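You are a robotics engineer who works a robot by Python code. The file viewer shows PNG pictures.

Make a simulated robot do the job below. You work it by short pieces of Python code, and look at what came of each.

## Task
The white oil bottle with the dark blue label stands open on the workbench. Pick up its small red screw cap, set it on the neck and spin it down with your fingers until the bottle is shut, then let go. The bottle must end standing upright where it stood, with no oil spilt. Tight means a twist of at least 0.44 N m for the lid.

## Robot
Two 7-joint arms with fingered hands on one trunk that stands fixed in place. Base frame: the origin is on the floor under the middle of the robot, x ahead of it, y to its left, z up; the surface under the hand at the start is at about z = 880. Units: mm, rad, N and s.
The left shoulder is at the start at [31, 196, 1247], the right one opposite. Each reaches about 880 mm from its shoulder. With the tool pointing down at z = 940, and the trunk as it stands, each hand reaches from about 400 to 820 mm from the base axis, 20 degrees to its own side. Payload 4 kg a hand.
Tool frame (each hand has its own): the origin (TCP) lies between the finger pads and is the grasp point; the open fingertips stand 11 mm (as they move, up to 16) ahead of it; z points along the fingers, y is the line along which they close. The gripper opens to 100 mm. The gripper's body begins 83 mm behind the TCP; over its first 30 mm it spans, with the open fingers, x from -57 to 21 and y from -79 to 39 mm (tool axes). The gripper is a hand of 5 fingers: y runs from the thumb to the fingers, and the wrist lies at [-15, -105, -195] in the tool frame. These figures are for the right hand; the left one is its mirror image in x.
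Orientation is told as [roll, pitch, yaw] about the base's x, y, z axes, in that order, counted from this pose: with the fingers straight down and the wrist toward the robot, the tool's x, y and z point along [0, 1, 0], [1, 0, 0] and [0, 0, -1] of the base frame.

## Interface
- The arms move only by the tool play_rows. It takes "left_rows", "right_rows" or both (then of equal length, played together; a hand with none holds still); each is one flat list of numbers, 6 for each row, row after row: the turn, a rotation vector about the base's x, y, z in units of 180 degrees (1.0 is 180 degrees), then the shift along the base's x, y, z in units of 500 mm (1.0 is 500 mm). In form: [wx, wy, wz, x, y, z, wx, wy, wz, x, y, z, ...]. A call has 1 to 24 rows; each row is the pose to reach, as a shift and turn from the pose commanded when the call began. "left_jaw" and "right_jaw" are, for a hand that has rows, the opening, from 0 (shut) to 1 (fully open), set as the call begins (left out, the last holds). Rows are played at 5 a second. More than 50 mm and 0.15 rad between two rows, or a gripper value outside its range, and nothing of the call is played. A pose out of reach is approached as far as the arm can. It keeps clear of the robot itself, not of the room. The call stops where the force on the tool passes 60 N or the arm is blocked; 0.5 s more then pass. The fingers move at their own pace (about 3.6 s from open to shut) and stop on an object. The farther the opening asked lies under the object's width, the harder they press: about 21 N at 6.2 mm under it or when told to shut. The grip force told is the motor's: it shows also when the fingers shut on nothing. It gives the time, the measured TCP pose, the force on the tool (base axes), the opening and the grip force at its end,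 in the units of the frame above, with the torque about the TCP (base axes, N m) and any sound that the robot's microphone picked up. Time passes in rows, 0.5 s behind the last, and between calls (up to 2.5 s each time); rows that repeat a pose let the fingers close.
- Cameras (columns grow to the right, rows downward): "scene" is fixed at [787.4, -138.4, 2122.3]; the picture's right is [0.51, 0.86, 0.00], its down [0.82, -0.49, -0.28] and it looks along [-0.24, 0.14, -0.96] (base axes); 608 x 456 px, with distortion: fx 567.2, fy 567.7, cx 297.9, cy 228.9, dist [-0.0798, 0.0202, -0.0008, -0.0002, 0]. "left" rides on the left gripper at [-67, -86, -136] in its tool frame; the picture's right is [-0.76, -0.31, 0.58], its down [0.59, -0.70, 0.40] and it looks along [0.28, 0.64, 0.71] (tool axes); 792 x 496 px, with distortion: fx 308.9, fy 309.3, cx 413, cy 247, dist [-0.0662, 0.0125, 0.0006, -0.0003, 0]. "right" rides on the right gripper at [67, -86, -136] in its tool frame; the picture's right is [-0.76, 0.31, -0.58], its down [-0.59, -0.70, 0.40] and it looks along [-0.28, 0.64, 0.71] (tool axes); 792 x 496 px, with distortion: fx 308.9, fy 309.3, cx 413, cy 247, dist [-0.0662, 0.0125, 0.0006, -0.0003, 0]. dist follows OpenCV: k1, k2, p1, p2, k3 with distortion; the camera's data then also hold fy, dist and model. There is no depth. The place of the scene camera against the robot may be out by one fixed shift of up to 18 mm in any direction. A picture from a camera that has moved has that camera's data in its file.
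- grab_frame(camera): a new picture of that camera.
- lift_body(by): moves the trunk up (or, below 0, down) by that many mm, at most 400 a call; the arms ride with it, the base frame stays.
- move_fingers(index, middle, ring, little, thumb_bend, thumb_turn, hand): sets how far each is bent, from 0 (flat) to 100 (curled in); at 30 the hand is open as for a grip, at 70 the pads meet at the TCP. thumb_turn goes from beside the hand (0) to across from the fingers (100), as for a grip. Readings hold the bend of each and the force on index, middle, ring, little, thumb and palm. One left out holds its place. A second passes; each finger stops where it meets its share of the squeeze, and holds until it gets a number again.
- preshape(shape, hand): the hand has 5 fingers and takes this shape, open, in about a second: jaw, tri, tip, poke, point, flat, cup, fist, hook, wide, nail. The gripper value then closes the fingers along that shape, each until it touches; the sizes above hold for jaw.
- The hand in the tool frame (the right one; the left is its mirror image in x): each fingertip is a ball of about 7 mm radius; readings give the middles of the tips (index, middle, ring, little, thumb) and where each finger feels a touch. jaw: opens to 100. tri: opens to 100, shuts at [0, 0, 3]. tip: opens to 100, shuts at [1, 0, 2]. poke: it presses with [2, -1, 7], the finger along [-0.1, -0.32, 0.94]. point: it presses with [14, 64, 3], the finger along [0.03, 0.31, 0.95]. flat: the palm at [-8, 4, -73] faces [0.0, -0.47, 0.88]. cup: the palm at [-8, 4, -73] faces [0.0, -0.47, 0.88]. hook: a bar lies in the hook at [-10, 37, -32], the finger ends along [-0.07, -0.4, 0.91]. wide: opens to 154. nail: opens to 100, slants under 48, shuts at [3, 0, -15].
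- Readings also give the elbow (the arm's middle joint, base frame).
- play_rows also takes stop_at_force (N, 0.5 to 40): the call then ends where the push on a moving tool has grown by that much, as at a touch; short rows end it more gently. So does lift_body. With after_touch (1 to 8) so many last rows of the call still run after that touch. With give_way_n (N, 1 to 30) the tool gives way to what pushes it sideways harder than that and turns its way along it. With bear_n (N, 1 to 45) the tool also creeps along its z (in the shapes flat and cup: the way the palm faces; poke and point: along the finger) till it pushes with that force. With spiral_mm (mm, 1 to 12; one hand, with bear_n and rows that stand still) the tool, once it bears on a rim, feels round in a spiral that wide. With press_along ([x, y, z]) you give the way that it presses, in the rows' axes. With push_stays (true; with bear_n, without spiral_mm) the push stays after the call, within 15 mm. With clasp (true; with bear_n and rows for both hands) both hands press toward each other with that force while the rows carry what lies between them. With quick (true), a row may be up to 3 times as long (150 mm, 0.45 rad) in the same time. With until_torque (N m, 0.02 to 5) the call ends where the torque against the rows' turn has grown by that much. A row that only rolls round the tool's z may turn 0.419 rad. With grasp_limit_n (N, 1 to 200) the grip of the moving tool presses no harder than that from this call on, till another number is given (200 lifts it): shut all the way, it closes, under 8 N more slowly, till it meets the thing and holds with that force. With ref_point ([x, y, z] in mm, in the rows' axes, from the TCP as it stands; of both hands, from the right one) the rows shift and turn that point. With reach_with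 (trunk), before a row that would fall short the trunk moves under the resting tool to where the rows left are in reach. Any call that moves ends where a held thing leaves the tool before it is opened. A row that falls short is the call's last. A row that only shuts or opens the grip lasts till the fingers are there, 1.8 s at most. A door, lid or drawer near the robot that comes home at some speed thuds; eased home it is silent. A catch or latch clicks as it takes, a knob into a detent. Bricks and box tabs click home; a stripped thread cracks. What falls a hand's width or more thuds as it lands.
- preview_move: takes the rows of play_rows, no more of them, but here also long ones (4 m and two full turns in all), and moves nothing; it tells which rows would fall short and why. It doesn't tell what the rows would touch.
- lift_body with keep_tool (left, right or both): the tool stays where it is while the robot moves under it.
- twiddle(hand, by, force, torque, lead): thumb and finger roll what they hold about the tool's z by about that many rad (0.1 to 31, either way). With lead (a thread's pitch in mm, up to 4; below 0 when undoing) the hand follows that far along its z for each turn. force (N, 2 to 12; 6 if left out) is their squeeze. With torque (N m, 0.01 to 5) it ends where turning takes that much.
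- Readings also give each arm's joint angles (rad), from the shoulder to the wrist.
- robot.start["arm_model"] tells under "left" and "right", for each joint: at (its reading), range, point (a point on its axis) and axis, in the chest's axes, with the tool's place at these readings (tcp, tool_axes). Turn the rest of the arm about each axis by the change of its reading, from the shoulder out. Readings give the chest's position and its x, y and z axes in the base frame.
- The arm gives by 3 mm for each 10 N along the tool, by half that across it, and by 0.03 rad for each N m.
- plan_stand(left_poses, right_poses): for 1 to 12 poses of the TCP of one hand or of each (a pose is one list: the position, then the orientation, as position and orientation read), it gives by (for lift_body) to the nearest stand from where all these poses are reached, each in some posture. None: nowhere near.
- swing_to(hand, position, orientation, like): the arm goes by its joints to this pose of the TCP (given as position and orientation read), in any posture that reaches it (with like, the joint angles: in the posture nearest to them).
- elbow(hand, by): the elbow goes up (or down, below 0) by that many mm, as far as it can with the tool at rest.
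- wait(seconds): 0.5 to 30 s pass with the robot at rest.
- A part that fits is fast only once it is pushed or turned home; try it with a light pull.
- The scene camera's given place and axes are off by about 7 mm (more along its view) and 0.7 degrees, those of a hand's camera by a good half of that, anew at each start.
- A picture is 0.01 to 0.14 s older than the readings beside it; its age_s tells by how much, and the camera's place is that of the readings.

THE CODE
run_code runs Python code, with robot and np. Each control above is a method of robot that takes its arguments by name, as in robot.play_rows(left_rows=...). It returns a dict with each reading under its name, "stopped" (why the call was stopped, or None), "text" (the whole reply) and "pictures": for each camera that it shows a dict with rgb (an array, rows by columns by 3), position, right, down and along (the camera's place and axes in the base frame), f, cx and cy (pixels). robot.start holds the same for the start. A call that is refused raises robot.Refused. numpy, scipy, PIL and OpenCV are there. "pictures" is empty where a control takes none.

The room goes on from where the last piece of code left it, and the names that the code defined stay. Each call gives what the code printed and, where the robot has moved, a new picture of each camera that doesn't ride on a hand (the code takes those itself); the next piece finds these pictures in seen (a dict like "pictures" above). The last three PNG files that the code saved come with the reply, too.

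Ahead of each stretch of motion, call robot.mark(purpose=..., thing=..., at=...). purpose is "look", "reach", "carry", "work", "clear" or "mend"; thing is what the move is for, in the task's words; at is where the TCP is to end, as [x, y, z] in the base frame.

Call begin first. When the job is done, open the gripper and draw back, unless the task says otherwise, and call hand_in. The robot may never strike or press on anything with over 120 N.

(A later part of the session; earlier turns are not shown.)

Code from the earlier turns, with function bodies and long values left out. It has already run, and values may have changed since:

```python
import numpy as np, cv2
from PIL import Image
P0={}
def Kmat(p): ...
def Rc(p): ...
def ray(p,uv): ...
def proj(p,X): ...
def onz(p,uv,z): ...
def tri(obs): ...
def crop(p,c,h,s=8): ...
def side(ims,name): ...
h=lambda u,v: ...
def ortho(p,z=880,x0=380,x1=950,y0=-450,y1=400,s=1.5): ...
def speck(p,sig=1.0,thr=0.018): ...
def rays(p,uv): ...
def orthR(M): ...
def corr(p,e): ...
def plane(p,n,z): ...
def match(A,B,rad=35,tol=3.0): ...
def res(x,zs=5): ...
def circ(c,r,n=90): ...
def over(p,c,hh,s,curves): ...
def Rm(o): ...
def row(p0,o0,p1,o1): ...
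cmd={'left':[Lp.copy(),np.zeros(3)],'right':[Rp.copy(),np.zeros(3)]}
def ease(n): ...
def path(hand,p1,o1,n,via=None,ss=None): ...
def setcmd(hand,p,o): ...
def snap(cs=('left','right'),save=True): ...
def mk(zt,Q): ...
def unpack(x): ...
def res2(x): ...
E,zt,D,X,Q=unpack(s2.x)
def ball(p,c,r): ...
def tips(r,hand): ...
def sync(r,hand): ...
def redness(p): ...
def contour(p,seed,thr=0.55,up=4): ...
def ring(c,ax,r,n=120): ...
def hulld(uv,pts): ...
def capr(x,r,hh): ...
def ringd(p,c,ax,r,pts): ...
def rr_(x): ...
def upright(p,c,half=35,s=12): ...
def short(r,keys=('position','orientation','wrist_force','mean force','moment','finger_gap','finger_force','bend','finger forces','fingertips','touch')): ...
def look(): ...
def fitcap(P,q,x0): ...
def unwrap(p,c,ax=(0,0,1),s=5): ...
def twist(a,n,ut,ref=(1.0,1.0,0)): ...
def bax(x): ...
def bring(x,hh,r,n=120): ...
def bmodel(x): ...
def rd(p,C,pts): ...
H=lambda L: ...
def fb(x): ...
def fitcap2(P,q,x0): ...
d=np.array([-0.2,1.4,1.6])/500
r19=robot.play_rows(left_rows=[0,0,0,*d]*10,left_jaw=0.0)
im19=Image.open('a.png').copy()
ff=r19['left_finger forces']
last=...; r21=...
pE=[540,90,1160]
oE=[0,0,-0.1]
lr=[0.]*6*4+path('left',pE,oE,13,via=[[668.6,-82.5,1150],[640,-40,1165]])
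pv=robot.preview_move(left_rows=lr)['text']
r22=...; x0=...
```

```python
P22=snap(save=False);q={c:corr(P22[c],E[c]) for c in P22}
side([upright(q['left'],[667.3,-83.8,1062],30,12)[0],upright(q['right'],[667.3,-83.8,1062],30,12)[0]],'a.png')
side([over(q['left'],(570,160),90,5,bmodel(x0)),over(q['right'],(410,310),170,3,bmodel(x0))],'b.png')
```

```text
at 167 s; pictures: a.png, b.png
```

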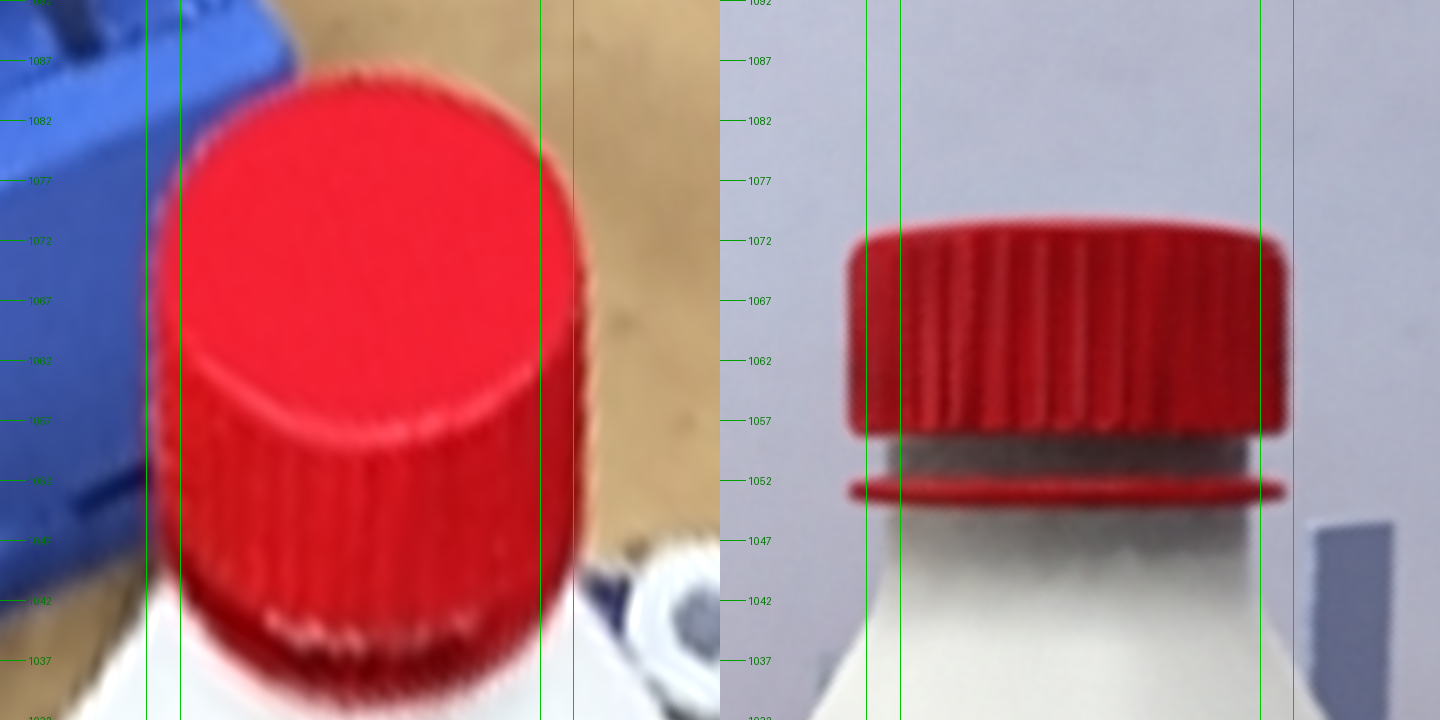

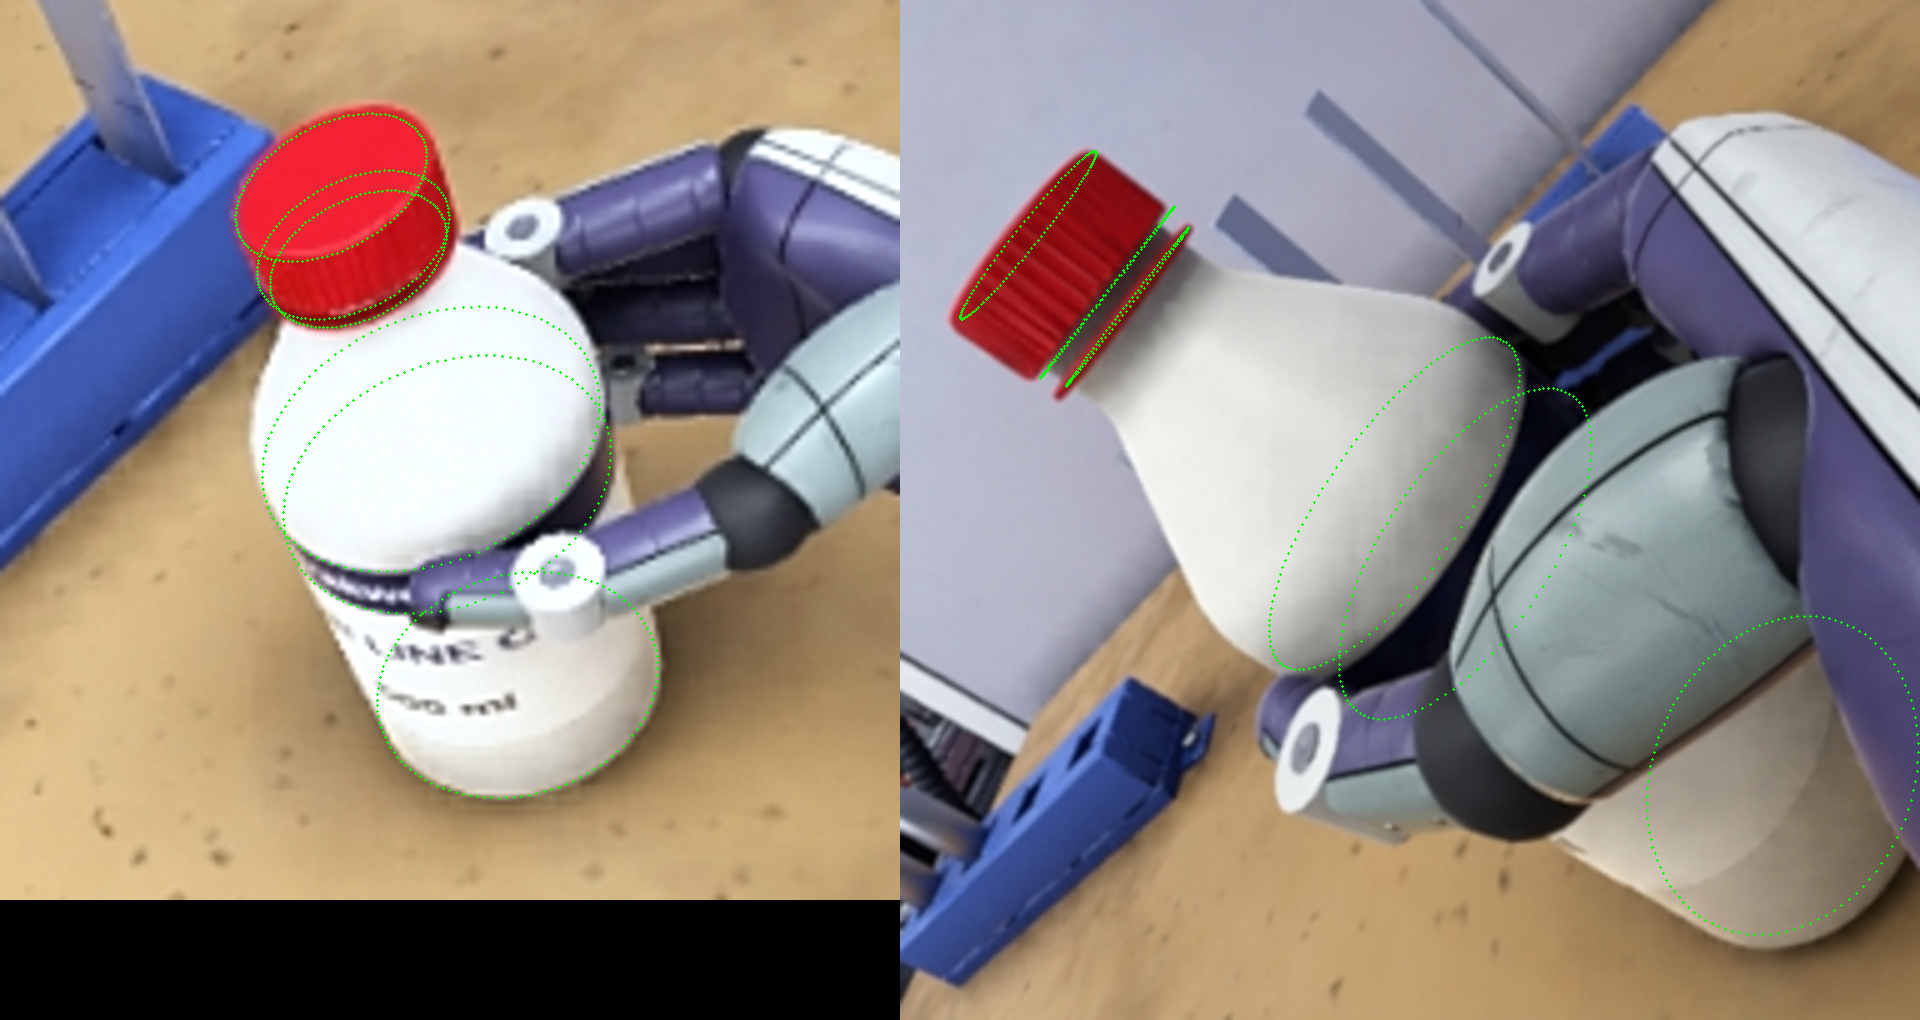

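```python
setcmd('right',r22['right_position'],r22['right_orientation'])
p0=cmd['right'][0];zz=Rm(r22['right_orientation'])[:,2]*[1,1,0]
pE=p0-150*zz+[0,0,80];oE=[1.3,0,-0.5]
rr=[0.]*6*6+path('right',pE,oE,10,via=[p0-100*zz+[0,0,15]])
pv=robot.preview_move(right_rows=rr)['text'];print(pv)
if 'every row is in reach' in pv:
    robot.mark(purpose='clear',thing='white oil bottle',at=[float(v) for v in pE])
    r23=robot.play_rows(right_rows=rr,right_jaw=1.0)
    short(r23);P23=snap(('left','right','scene'),save=False);q={c:corr(P23[c],E[c]) for c in P23}
    xo=np.array([670.8,-86.1,zt,0,0])
    side([over(q['left'],(570,160),90,5,bmodel(xo)),over(q['right'],proj(q['right'],[667,-84,990])[0],110,4,bmodel(xo))],'a.png')
    side([Image.fromarray(P0['scene']['rgb']).resize((912,684),Image.LANCZOS),Image.fromarray(P23['scene']['rgb']).resize((912,684),Image.LANCZOS)],'b.png')
```

```text
every row is in reach
right fingertips at the last pose, as now bent (base frame): [[636.0, -228.0, 1073.0], [632.0, -231.0, 1056.0], [630.0, -238.0, 1042.0], [624.0, -258.0, 1031.0], [567.0, -193.0, 1068.0]]
clock: 173.0
left_position: [540.1, 90.5, 1160.0]
left_orientation: [0.003, 0.002, -0.115]
left_wrist_force: [1.0, 0.3, 0.0]
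left_moment: [-0.02, -0.02, -0.02]
left_finger_gap: 79.8
left_finger_force: 0.1
left_bend: [37.0, 38.0, 94.0, 96.0, 38.0, 99.0]
left_finger forces: [0.1, 0.0, 0.1, 0.0, 0.0, 0.0]
left_fingertips: [[-9.5, 47.4, 2.4], [8.8, 47.3, 3.2], [24.0, -17.5, -41.3], [33.2, -15.3, -48.2], [0.3, -48.2, 3.0]]
right_position: [601.2, -212.8, 1068.3]
right_orientation: [1.303, 0.007, -0.507]
right_wrist_force: [0.8, 0.0, -0.5]
right_moment: [-0.04, -0.01, -0.02]
right_finger_gap: 99.9
right_finger_force: 0.1
right_bend: [30.0, 30.0, 29.0, 31.0, 26.0, 98.0]
right_finger forces: [0.1, 0.0, 0.1, 0.0, 0.0, 0.1]
right_fingertips: [[5.8, 54.6, -1.0], [-10.6, 57.0, 3.9], [-28.0, 58.1, -0.1], [-43.6, 53.8, -19.6], [0.2, -58.6, 3.2]]
right joints allow a turn about the tool's z of: [2.443, -0.349]
at 173 s; pictures: scene, a.png, b.png
```

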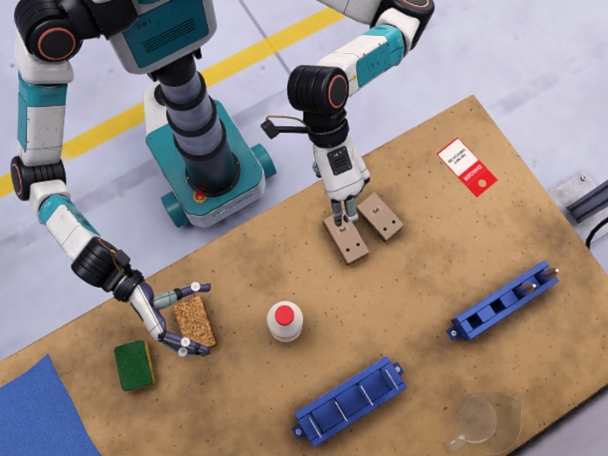

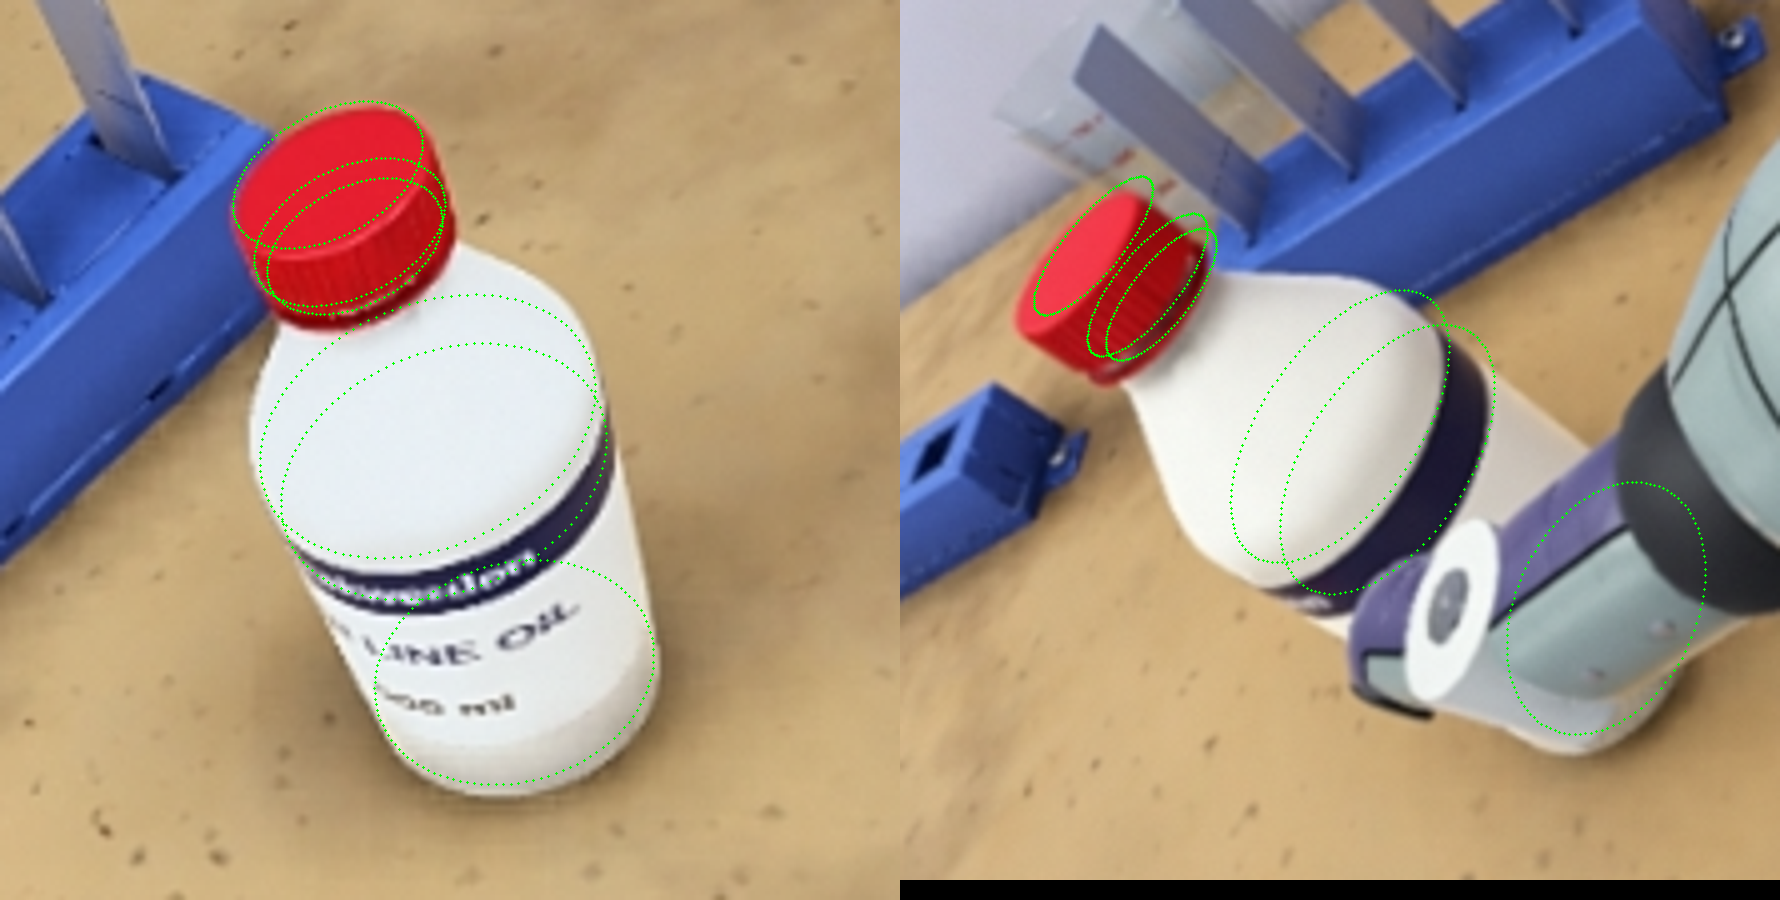

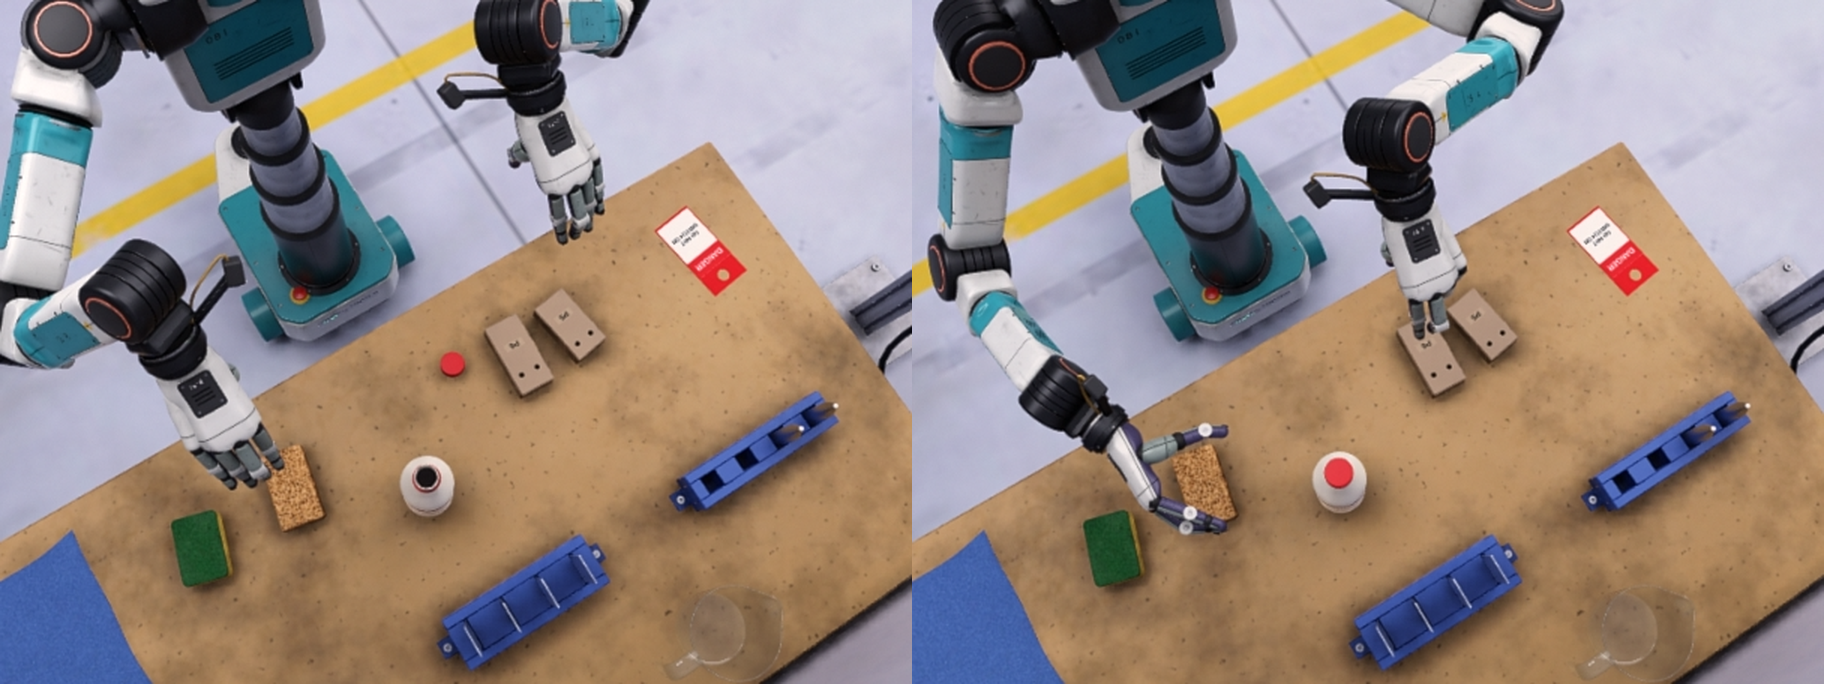

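Request:
hand_in()

```text
Handed in.
```

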